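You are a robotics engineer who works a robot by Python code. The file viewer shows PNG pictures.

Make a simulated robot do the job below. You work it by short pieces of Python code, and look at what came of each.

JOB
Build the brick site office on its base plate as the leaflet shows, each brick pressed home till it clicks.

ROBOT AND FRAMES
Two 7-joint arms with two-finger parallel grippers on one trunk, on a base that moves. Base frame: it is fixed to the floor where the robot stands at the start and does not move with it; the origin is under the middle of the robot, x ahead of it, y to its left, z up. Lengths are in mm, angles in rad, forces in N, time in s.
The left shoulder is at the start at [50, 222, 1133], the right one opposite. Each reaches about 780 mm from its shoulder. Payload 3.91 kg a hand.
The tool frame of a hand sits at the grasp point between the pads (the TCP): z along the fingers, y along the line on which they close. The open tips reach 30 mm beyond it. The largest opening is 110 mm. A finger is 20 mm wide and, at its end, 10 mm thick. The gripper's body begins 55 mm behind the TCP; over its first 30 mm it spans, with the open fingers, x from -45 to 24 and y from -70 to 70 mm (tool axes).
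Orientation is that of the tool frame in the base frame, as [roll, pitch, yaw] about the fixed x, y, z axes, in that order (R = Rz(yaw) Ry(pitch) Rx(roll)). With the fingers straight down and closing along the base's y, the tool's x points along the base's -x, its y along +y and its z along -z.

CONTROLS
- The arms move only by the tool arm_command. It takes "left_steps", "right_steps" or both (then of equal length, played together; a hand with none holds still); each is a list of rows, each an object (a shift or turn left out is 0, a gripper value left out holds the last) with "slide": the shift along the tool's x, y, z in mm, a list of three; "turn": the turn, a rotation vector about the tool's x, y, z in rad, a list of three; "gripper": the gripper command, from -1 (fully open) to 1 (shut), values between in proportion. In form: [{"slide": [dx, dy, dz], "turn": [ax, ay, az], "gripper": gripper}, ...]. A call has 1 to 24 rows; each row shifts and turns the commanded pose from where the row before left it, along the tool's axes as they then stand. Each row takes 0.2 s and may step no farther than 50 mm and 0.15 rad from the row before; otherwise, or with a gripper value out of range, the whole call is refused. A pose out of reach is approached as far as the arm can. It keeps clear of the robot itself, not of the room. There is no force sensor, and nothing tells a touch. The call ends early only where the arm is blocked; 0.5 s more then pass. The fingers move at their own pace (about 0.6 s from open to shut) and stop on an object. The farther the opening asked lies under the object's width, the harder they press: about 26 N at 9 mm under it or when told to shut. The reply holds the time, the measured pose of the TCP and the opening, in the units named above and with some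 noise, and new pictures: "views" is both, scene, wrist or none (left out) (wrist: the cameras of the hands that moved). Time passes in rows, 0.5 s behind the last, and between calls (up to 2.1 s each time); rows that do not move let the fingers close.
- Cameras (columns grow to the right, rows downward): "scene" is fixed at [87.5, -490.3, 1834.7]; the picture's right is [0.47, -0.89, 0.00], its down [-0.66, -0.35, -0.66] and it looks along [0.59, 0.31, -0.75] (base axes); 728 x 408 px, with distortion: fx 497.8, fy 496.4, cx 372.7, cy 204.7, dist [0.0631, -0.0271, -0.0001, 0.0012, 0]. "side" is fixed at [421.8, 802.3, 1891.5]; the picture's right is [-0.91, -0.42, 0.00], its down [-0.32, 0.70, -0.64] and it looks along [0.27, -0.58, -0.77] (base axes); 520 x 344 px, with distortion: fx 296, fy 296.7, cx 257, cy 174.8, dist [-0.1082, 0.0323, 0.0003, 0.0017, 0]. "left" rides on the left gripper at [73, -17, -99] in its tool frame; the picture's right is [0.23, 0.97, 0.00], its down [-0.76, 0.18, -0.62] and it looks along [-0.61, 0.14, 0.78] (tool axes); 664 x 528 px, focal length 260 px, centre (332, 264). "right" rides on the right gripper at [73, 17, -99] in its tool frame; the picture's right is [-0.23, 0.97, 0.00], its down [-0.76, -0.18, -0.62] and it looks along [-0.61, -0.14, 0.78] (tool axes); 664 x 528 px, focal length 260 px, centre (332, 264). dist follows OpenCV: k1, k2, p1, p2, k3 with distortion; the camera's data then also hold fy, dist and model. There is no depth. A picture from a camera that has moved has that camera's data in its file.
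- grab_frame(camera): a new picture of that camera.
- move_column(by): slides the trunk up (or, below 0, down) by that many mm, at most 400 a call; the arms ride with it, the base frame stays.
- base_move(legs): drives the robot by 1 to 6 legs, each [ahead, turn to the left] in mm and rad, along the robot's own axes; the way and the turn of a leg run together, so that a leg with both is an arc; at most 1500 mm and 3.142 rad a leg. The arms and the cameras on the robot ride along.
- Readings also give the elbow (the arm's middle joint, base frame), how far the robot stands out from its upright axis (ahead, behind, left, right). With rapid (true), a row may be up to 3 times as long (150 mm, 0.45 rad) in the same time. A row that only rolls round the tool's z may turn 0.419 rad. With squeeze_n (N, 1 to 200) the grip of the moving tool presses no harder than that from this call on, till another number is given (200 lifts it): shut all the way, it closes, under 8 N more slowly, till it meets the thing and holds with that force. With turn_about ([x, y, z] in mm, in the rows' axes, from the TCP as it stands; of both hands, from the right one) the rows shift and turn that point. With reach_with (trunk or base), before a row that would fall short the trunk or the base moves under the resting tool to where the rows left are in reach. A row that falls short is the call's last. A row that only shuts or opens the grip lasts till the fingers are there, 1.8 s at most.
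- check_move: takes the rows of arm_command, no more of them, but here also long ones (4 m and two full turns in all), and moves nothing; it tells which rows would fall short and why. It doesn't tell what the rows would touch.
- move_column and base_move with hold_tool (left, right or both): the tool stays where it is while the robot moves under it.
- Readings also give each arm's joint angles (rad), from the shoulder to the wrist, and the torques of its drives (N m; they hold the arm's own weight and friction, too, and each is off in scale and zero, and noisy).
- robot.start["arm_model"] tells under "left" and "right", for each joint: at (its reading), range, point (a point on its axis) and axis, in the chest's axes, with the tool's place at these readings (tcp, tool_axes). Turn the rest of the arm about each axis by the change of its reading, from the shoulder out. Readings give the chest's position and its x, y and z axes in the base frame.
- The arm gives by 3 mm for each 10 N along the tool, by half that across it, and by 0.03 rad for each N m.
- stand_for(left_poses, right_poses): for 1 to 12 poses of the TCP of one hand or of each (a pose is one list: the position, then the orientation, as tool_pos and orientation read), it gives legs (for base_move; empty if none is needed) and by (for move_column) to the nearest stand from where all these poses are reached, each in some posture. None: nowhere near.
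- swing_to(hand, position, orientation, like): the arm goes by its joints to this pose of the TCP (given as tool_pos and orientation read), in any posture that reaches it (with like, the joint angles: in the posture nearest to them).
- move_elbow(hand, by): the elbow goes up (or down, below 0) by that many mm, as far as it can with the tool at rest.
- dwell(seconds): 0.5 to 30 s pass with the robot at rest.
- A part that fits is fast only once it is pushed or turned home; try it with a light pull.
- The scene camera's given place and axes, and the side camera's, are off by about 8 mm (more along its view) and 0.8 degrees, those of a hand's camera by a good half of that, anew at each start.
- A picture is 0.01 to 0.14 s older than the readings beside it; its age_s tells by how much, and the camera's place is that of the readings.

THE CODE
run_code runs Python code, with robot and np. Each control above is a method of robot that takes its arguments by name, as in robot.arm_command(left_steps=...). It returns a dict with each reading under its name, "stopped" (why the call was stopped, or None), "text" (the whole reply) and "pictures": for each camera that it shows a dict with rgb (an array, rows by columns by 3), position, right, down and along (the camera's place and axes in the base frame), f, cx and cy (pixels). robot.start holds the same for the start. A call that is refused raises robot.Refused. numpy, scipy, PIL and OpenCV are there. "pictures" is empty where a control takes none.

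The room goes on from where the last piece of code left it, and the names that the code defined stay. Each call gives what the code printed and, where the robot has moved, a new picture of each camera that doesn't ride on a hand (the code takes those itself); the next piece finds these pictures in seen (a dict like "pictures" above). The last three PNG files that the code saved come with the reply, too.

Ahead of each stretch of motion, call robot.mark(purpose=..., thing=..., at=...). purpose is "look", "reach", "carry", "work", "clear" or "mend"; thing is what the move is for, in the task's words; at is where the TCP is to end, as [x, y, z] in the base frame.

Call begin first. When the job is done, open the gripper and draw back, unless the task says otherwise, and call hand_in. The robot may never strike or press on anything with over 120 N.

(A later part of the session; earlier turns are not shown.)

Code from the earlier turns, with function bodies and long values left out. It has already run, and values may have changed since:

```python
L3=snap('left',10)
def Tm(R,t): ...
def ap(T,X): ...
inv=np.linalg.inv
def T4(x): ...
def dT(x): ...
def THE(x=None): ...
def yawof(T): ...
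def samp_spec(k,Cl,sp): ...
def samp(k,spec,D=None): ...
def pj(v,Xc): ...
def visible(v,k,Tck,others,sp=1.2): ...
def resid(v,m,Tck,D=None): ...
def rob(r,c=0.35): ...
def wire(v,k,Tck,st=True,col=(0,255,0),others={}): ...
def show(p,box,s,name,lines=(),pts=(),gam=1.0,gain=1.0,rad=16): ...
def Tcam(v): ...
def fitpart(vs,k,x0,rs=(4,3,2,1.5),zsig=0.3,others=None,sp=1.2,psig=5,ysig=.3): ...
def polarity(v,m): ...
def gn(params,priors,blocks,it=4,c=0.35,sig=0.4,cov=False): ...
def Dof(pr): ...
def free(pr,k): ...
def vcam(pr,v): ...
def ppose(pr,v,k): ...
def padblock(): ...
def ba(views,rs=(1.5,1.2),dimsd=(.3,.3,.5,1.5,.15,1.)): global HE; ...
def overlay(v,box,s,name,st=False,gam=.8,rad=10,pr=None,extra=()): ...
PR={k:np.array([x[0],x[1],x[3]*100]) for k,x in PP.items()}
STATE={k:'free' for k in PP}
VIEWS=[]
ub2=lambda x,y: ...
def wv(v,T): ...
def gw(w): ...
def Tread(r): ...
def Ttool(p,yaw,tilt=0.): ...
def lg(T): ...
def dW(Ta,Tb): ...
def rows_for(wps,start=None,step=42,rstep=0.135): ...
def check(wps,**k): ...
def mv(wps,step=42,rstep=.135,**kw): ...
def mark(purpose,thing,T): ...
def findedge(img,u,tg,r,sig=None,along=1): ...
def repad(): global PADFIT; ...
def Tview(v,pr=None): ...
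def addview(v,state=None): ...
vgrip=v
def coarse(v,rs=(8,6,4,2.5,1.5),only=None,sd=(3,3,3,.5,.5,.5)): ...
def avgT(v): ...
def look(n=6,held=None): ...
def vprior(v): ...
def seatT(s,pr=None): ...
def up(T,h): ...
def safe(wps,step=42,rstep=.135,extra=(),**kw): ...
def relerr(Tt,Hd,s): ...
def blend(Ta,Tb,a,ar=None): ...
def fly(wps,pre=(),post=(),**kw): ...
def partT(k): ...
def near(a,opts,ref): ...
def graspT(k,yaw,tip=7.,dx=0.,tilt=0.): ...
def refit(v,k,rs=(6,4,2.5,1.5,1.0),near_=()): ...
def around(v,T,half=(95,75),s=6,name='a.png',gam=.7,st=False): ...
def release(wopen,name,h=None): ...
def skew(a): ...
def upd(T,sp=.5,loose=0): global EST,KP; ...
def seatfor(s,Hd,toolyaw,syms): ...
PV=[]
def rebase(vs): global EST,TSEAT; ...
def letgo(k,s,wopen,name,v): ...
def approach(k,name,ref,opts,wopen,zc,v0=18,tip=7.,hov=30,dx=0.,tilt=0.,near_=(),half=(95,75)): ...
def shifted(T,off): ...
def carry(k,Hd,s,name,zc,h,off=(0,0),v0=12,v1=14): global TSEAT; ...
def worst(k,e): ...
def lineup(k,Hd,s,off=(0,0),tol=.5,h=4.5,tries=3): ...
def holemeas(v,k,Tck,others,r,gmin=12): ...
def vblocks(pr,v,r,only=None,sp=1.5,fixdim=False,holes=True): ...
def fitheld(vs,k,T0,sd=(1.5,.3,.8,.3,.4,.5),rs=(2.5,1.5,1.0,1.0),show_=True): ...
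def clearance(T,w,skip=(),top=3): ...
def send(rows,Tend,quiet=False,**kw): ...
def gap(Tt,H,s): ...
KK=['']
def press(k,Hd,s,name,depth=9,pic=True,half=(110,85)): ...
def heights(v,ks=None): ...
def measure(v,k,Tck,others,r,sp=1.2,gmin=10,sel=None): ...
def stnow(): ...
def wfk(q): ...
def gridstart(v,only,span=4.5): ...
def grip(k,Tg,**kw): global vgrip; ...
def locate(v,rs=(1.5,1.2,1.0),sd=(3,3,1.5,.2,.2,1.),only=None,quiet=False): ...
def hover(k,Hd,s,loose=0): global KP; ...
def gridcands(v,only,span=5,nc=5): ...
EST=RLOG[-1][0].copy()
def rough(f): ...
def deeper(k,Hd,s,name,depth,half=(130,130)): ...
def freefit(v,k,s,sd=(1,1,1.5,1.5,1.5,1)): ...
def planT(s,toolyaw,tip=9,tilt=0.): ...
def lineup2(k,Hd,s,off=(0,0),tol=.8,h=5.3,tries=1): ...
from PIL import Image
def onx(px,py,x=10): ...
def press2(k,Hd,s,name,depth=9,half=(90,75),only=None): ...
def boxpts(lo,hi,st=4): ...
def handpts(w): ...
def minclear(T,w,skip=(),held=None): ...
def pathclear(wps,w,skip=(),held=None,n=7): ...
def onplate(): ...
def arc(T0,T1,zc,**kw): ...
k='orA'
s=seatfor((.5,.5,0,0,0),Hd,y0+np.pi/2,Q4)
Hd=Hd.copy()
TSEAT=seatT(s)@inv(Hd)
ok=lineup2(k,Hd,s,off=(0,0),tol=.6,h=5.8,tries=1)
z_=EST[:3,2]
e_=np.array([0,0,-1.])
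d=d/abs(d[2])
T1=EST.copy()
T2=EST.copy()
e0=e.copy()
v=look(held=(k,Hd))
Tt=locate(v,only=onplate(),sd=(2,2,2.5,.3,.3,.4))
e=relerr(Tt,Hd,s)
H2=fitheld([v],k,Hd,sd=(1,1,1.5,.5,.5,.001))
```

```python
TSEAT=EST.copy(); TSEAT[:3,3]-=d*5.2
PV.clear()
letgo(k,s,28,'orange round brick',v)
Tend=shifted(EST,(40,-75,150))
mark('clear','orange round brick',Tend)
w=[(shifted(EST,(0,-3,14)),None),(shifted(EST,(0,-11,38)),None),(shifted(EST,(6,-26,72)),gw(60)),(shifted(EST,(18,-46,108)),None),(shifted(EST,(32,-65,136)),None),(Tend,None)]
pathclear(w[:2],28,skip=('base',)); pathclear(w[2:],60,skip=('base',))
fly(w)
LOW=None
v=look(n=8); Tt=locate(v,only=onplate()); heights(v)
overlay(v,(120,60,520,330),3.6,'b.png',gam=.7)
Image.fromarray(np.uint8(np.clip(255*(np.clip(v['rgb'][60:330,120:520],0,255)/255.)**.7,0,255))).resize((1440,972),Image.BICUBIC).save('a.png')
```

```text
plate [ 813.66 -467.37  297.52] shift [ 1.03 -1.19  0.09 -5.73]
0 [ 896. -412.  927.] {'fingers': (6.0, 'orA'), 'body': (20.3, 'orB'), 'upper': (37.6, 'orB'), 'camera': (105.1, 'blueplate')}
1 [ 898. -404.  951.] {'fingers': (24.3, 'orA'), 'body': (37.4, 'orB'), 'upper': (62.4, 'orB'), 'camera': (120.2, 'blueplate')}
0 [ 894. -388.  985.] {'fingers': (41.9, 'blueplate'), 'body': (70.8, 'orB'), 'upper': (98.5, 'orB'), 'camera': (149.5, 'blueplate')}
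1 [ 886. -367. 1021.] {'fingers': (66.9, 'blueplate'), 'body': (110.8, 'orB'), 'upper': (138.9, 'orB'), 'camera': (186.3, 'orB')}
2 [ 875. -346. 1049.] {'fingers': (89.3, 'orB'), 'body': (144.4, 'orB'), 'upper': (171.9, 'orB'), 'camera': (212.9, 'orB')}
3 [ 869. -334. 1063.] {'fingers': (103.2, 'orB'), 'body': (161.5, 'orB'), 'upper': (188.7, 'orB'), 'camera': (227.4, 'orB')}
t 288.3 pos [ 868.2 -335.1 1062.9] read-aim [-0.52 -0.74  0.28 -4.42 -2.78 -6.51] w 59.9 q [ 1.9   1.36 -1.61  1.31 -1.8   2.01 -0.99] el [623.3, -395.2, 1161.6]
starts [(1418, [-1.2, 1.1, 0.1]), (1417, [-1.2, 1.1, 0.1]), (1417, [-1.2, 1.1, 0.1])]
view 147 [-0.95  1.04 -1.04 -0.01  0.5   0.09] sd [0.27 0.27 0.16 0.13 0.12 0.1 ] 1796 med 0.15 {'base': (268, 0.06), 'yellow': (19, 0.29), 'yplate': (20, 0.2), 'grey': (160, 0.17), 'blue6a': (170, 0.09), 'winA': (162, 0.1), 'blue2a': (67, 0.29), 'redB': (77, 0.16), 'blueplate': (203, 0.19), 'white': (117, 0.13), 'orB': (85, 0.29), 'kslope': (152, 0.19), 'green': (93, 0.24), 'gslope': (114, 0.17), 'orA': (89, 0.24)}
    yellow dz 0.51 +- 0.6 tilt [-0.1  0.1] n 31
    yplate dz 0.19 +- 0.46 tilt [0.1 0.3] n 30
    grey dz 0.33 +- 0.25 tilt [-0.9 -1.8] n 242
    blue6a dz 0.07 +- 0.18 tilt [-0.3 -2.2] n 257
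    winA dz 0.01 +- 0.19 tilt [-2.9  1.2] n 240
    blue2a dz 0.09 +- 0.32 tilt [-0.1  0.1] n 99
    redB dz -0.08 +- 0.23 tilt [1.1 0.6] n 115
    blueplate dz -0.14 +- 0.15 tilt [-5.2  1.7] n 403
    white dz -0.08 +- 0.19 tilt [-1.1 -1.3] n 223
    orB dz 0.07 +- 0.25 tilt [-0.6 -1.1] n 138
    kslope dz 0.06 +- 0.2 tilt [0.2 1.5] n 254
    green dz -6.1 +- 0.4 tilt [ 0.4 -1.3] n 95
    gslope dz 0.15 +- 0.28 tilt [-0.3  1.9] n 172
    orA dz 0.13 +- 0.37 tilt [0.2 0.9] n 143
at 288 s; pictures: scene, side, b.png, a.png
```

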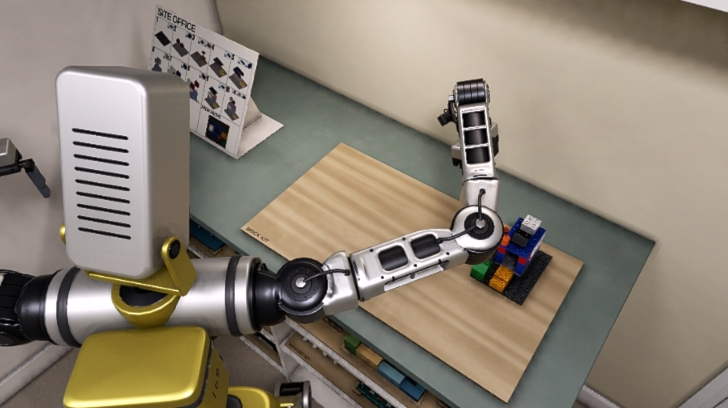

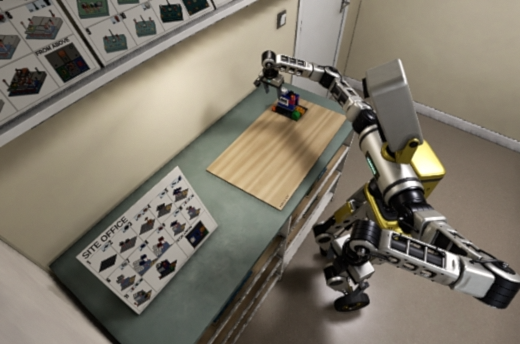

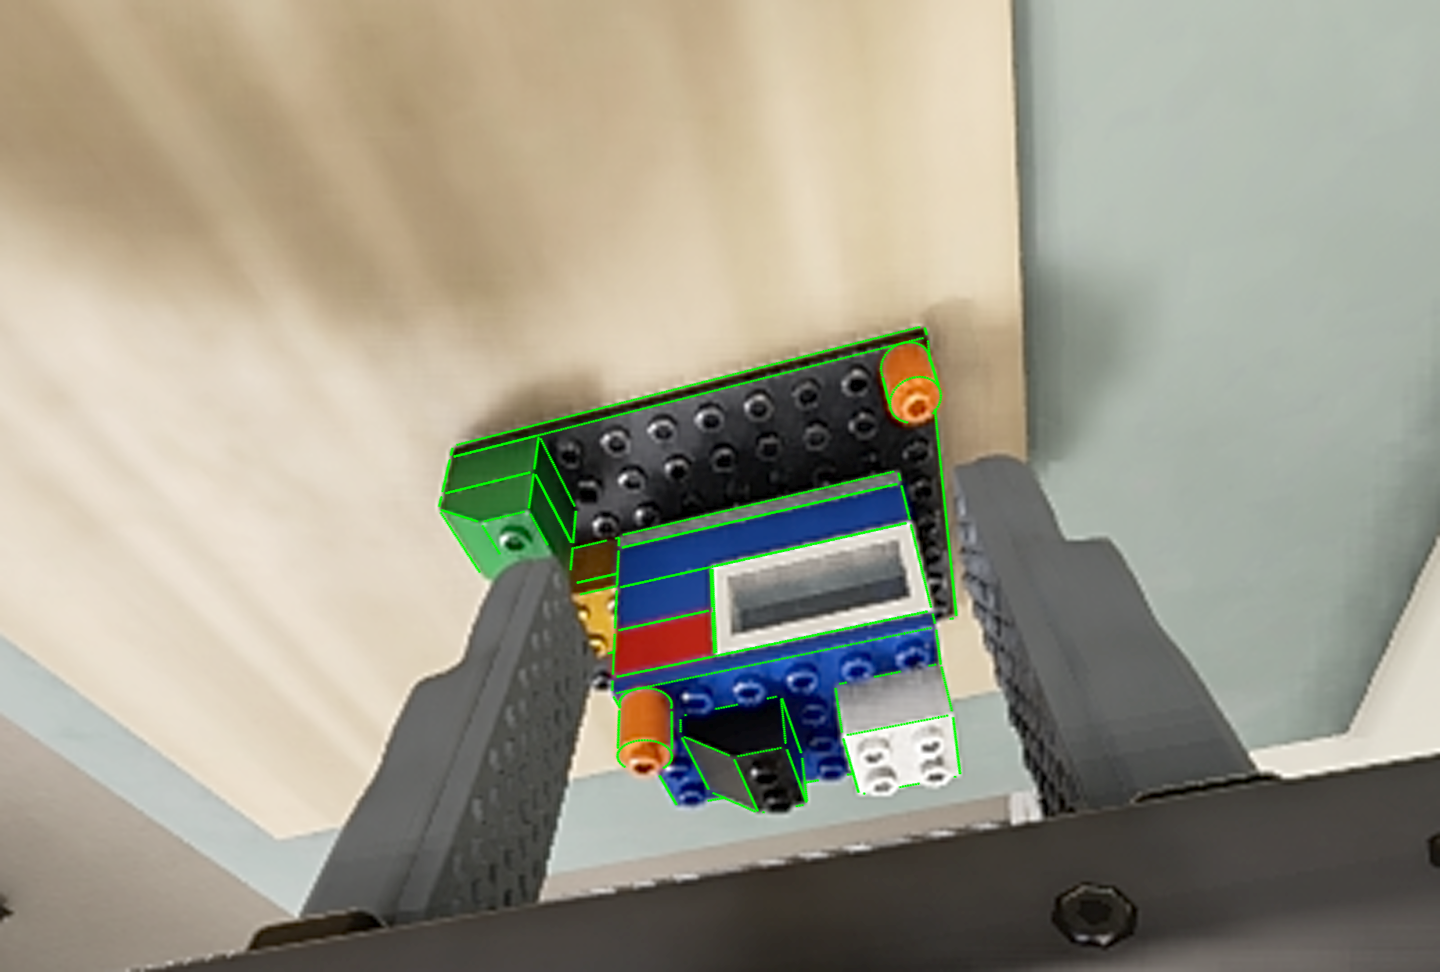

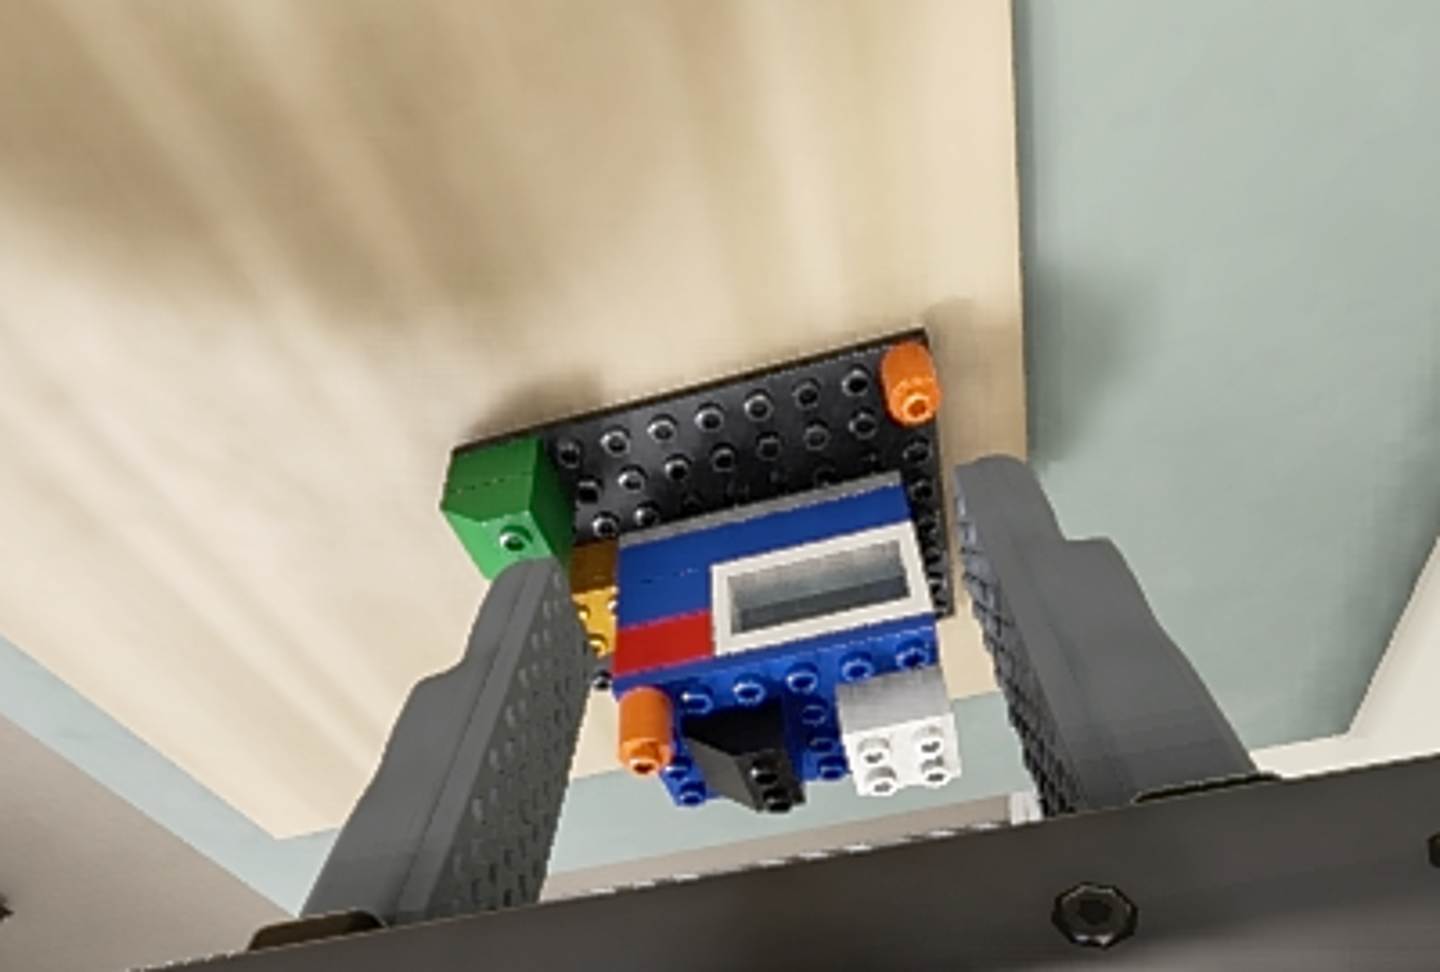

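```python
import glob,os
print([(f,os.path.getsize(f)) for f in glob.glob('*.png')+glob.glob('*.np*')])
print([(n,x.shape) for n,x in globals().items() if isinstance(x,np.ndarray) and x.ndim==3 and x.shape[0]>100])
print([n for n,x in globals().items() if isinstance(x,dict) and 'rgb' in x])
print(STATE)
```

```text
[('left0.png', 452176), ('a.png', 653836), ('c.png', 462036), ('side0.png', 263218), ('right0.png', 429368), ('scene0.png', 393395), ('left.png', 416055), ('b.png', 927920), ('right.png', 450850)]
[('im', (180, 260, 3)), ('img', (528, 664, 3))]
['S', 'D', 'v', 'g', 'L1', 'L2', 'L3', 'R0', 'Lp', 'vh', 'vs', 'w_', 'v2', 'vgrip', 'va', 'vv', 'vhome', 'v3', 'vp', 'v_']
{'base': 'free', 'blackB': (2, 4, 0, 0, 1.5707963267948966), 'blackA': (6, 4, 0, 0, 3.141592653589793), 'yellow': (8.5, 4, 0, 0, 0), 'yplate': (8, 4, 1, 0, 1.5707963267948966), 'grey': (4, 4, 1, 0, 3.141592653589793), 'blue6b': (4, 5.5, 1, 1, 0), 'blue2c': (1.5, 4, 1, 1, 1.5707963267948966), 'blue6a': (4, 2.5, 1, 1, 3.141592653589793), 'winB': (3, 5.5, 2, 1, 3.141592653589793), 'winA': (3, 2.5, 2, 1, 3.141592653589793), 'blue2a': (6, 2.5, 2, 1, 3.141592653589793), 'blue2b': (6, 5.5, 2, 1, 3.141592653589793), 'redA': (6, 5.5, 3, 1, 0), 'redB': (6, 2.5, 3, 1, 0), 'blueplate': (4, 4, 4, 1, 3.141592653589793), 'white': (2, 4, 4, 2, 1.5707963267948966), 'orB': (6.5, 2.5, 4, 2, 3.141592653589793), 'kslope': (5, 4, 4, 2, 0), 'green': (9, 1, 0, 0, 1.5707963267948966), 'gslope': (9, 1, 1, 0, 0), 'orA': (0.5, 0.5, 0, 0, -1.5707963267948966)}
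at 288 s; pictures: none, as the robot has not moved
```

```python
ims=[]
for n in ['L1','L2','L3','Lp']:
    x=np.uint8(np.clip(globals()[n]['rgb'],0,255)); print(n,x.shape); ims.append(np.array(Image.fromarray(x).resize((664,528))))
Image.fromarray(np.vstack([np.hstack(ims[:2]),np.hstack(ims[2:])])).save('a.png')
```

```text
L1 (528, 664, 3)
L2 (528, 664, 3)
L3 (528, 664, 3)
Lp (528, 664, 3)
at 288 s; pictures: a.png
```

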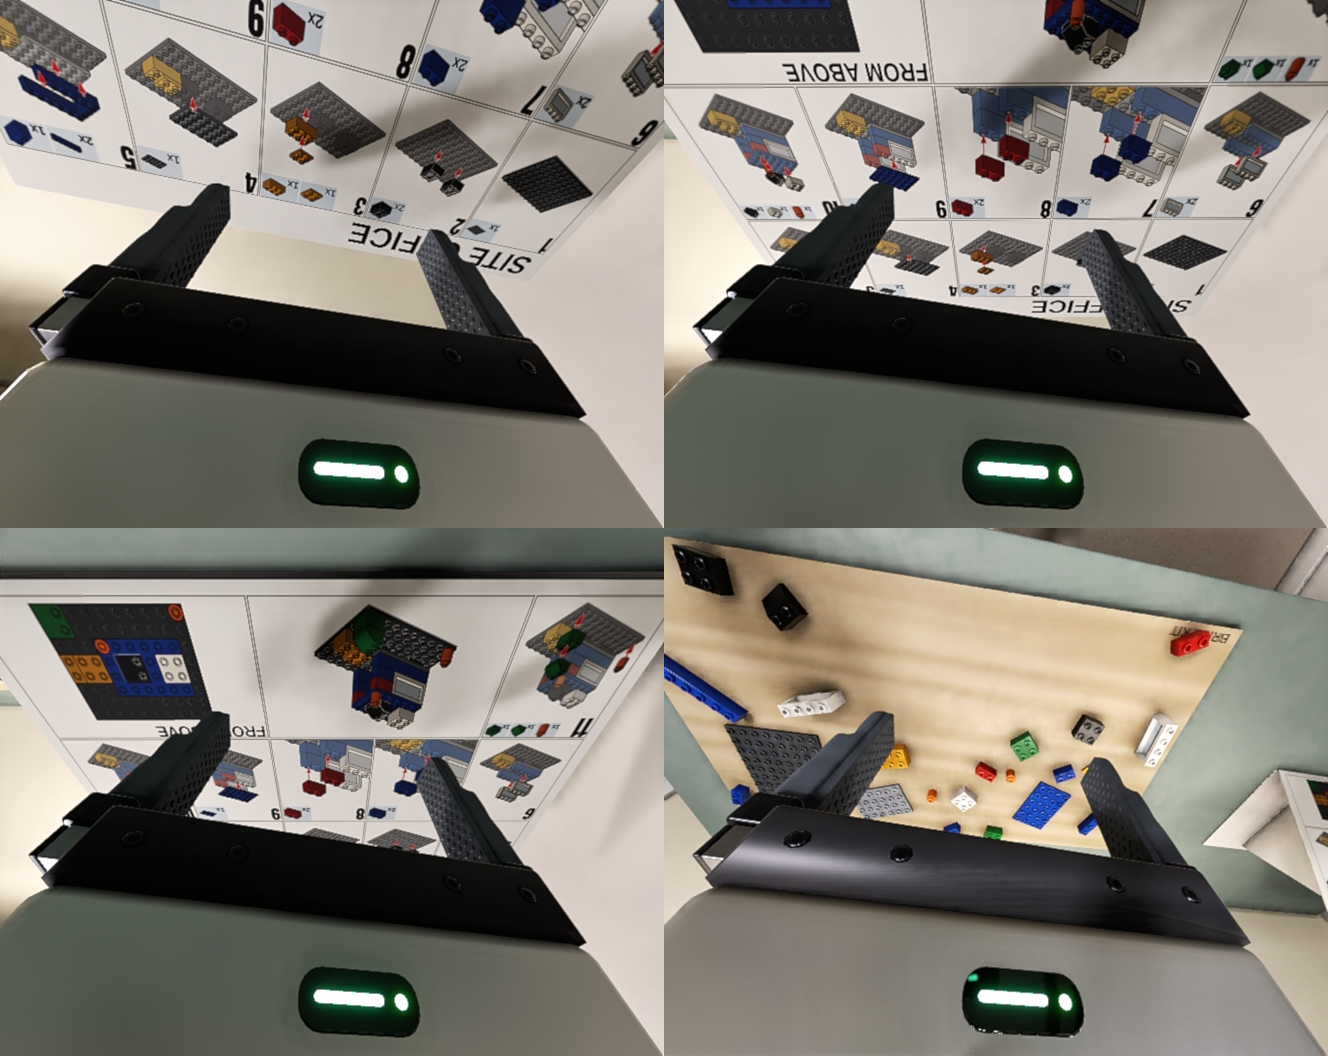

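```python
x=np.uint8(np.clip(255*(np.clip(L3['rgb'],0,255)/255.)**.7,0,255))
a=Image.fromarray(x[60:215,15:480]).resize((1395,465),Image.BICUBIC)
y=np.uint8(np.clip(255*(np.clip(v['rgb'],0,255)/255.)**.7,0,255))
b=Image.fromarray(y[140:295,230:400]).resize((680,620),Image.BICUBIC)
sc=np.uint8(np.clip(seen['scene']['rgb'],0,255)); c=Image.fromarray(sc[205:315,455:570]).resize((648,620),Image.BICUBIC)
o=Image.new('RGB',(1395,1085)); o.paste(a,(0,0)); o.paste(b,(0,465)); o.paste(c,(700,465)); o.save('a.png')
print(PR['base'],PR['base_0'])
```

```text
[ 813.66 -467.37  297.52] [ 805.62 -470.34  298.15]
at 288 s; pictures: a.png
```

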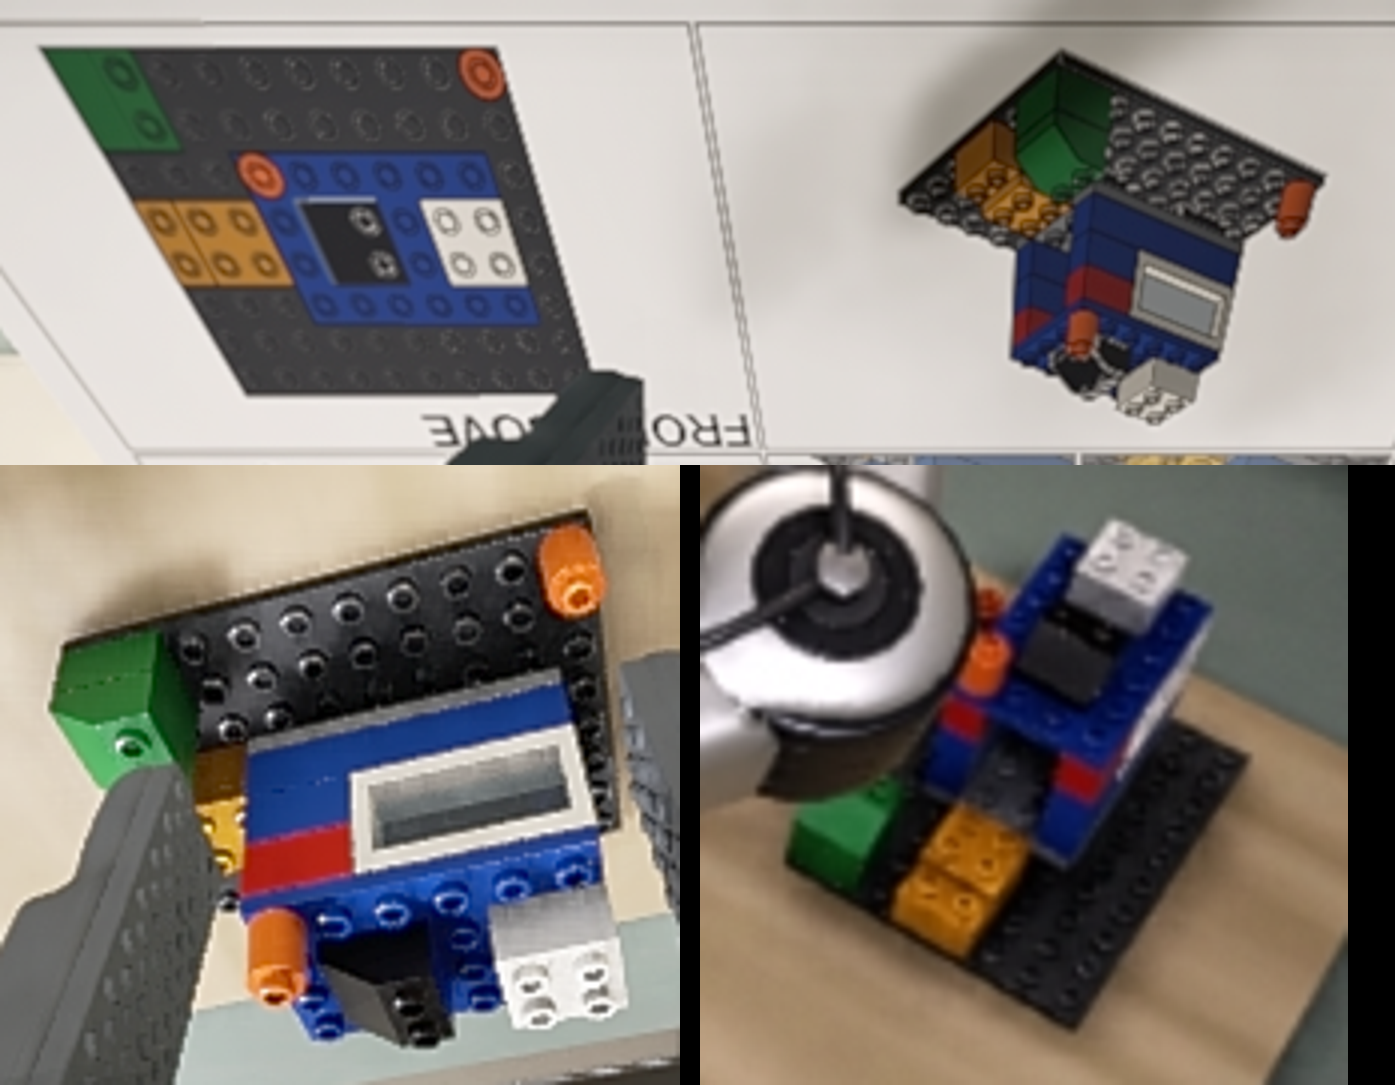

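Request:
hand_in()

```text
Handed in.
```

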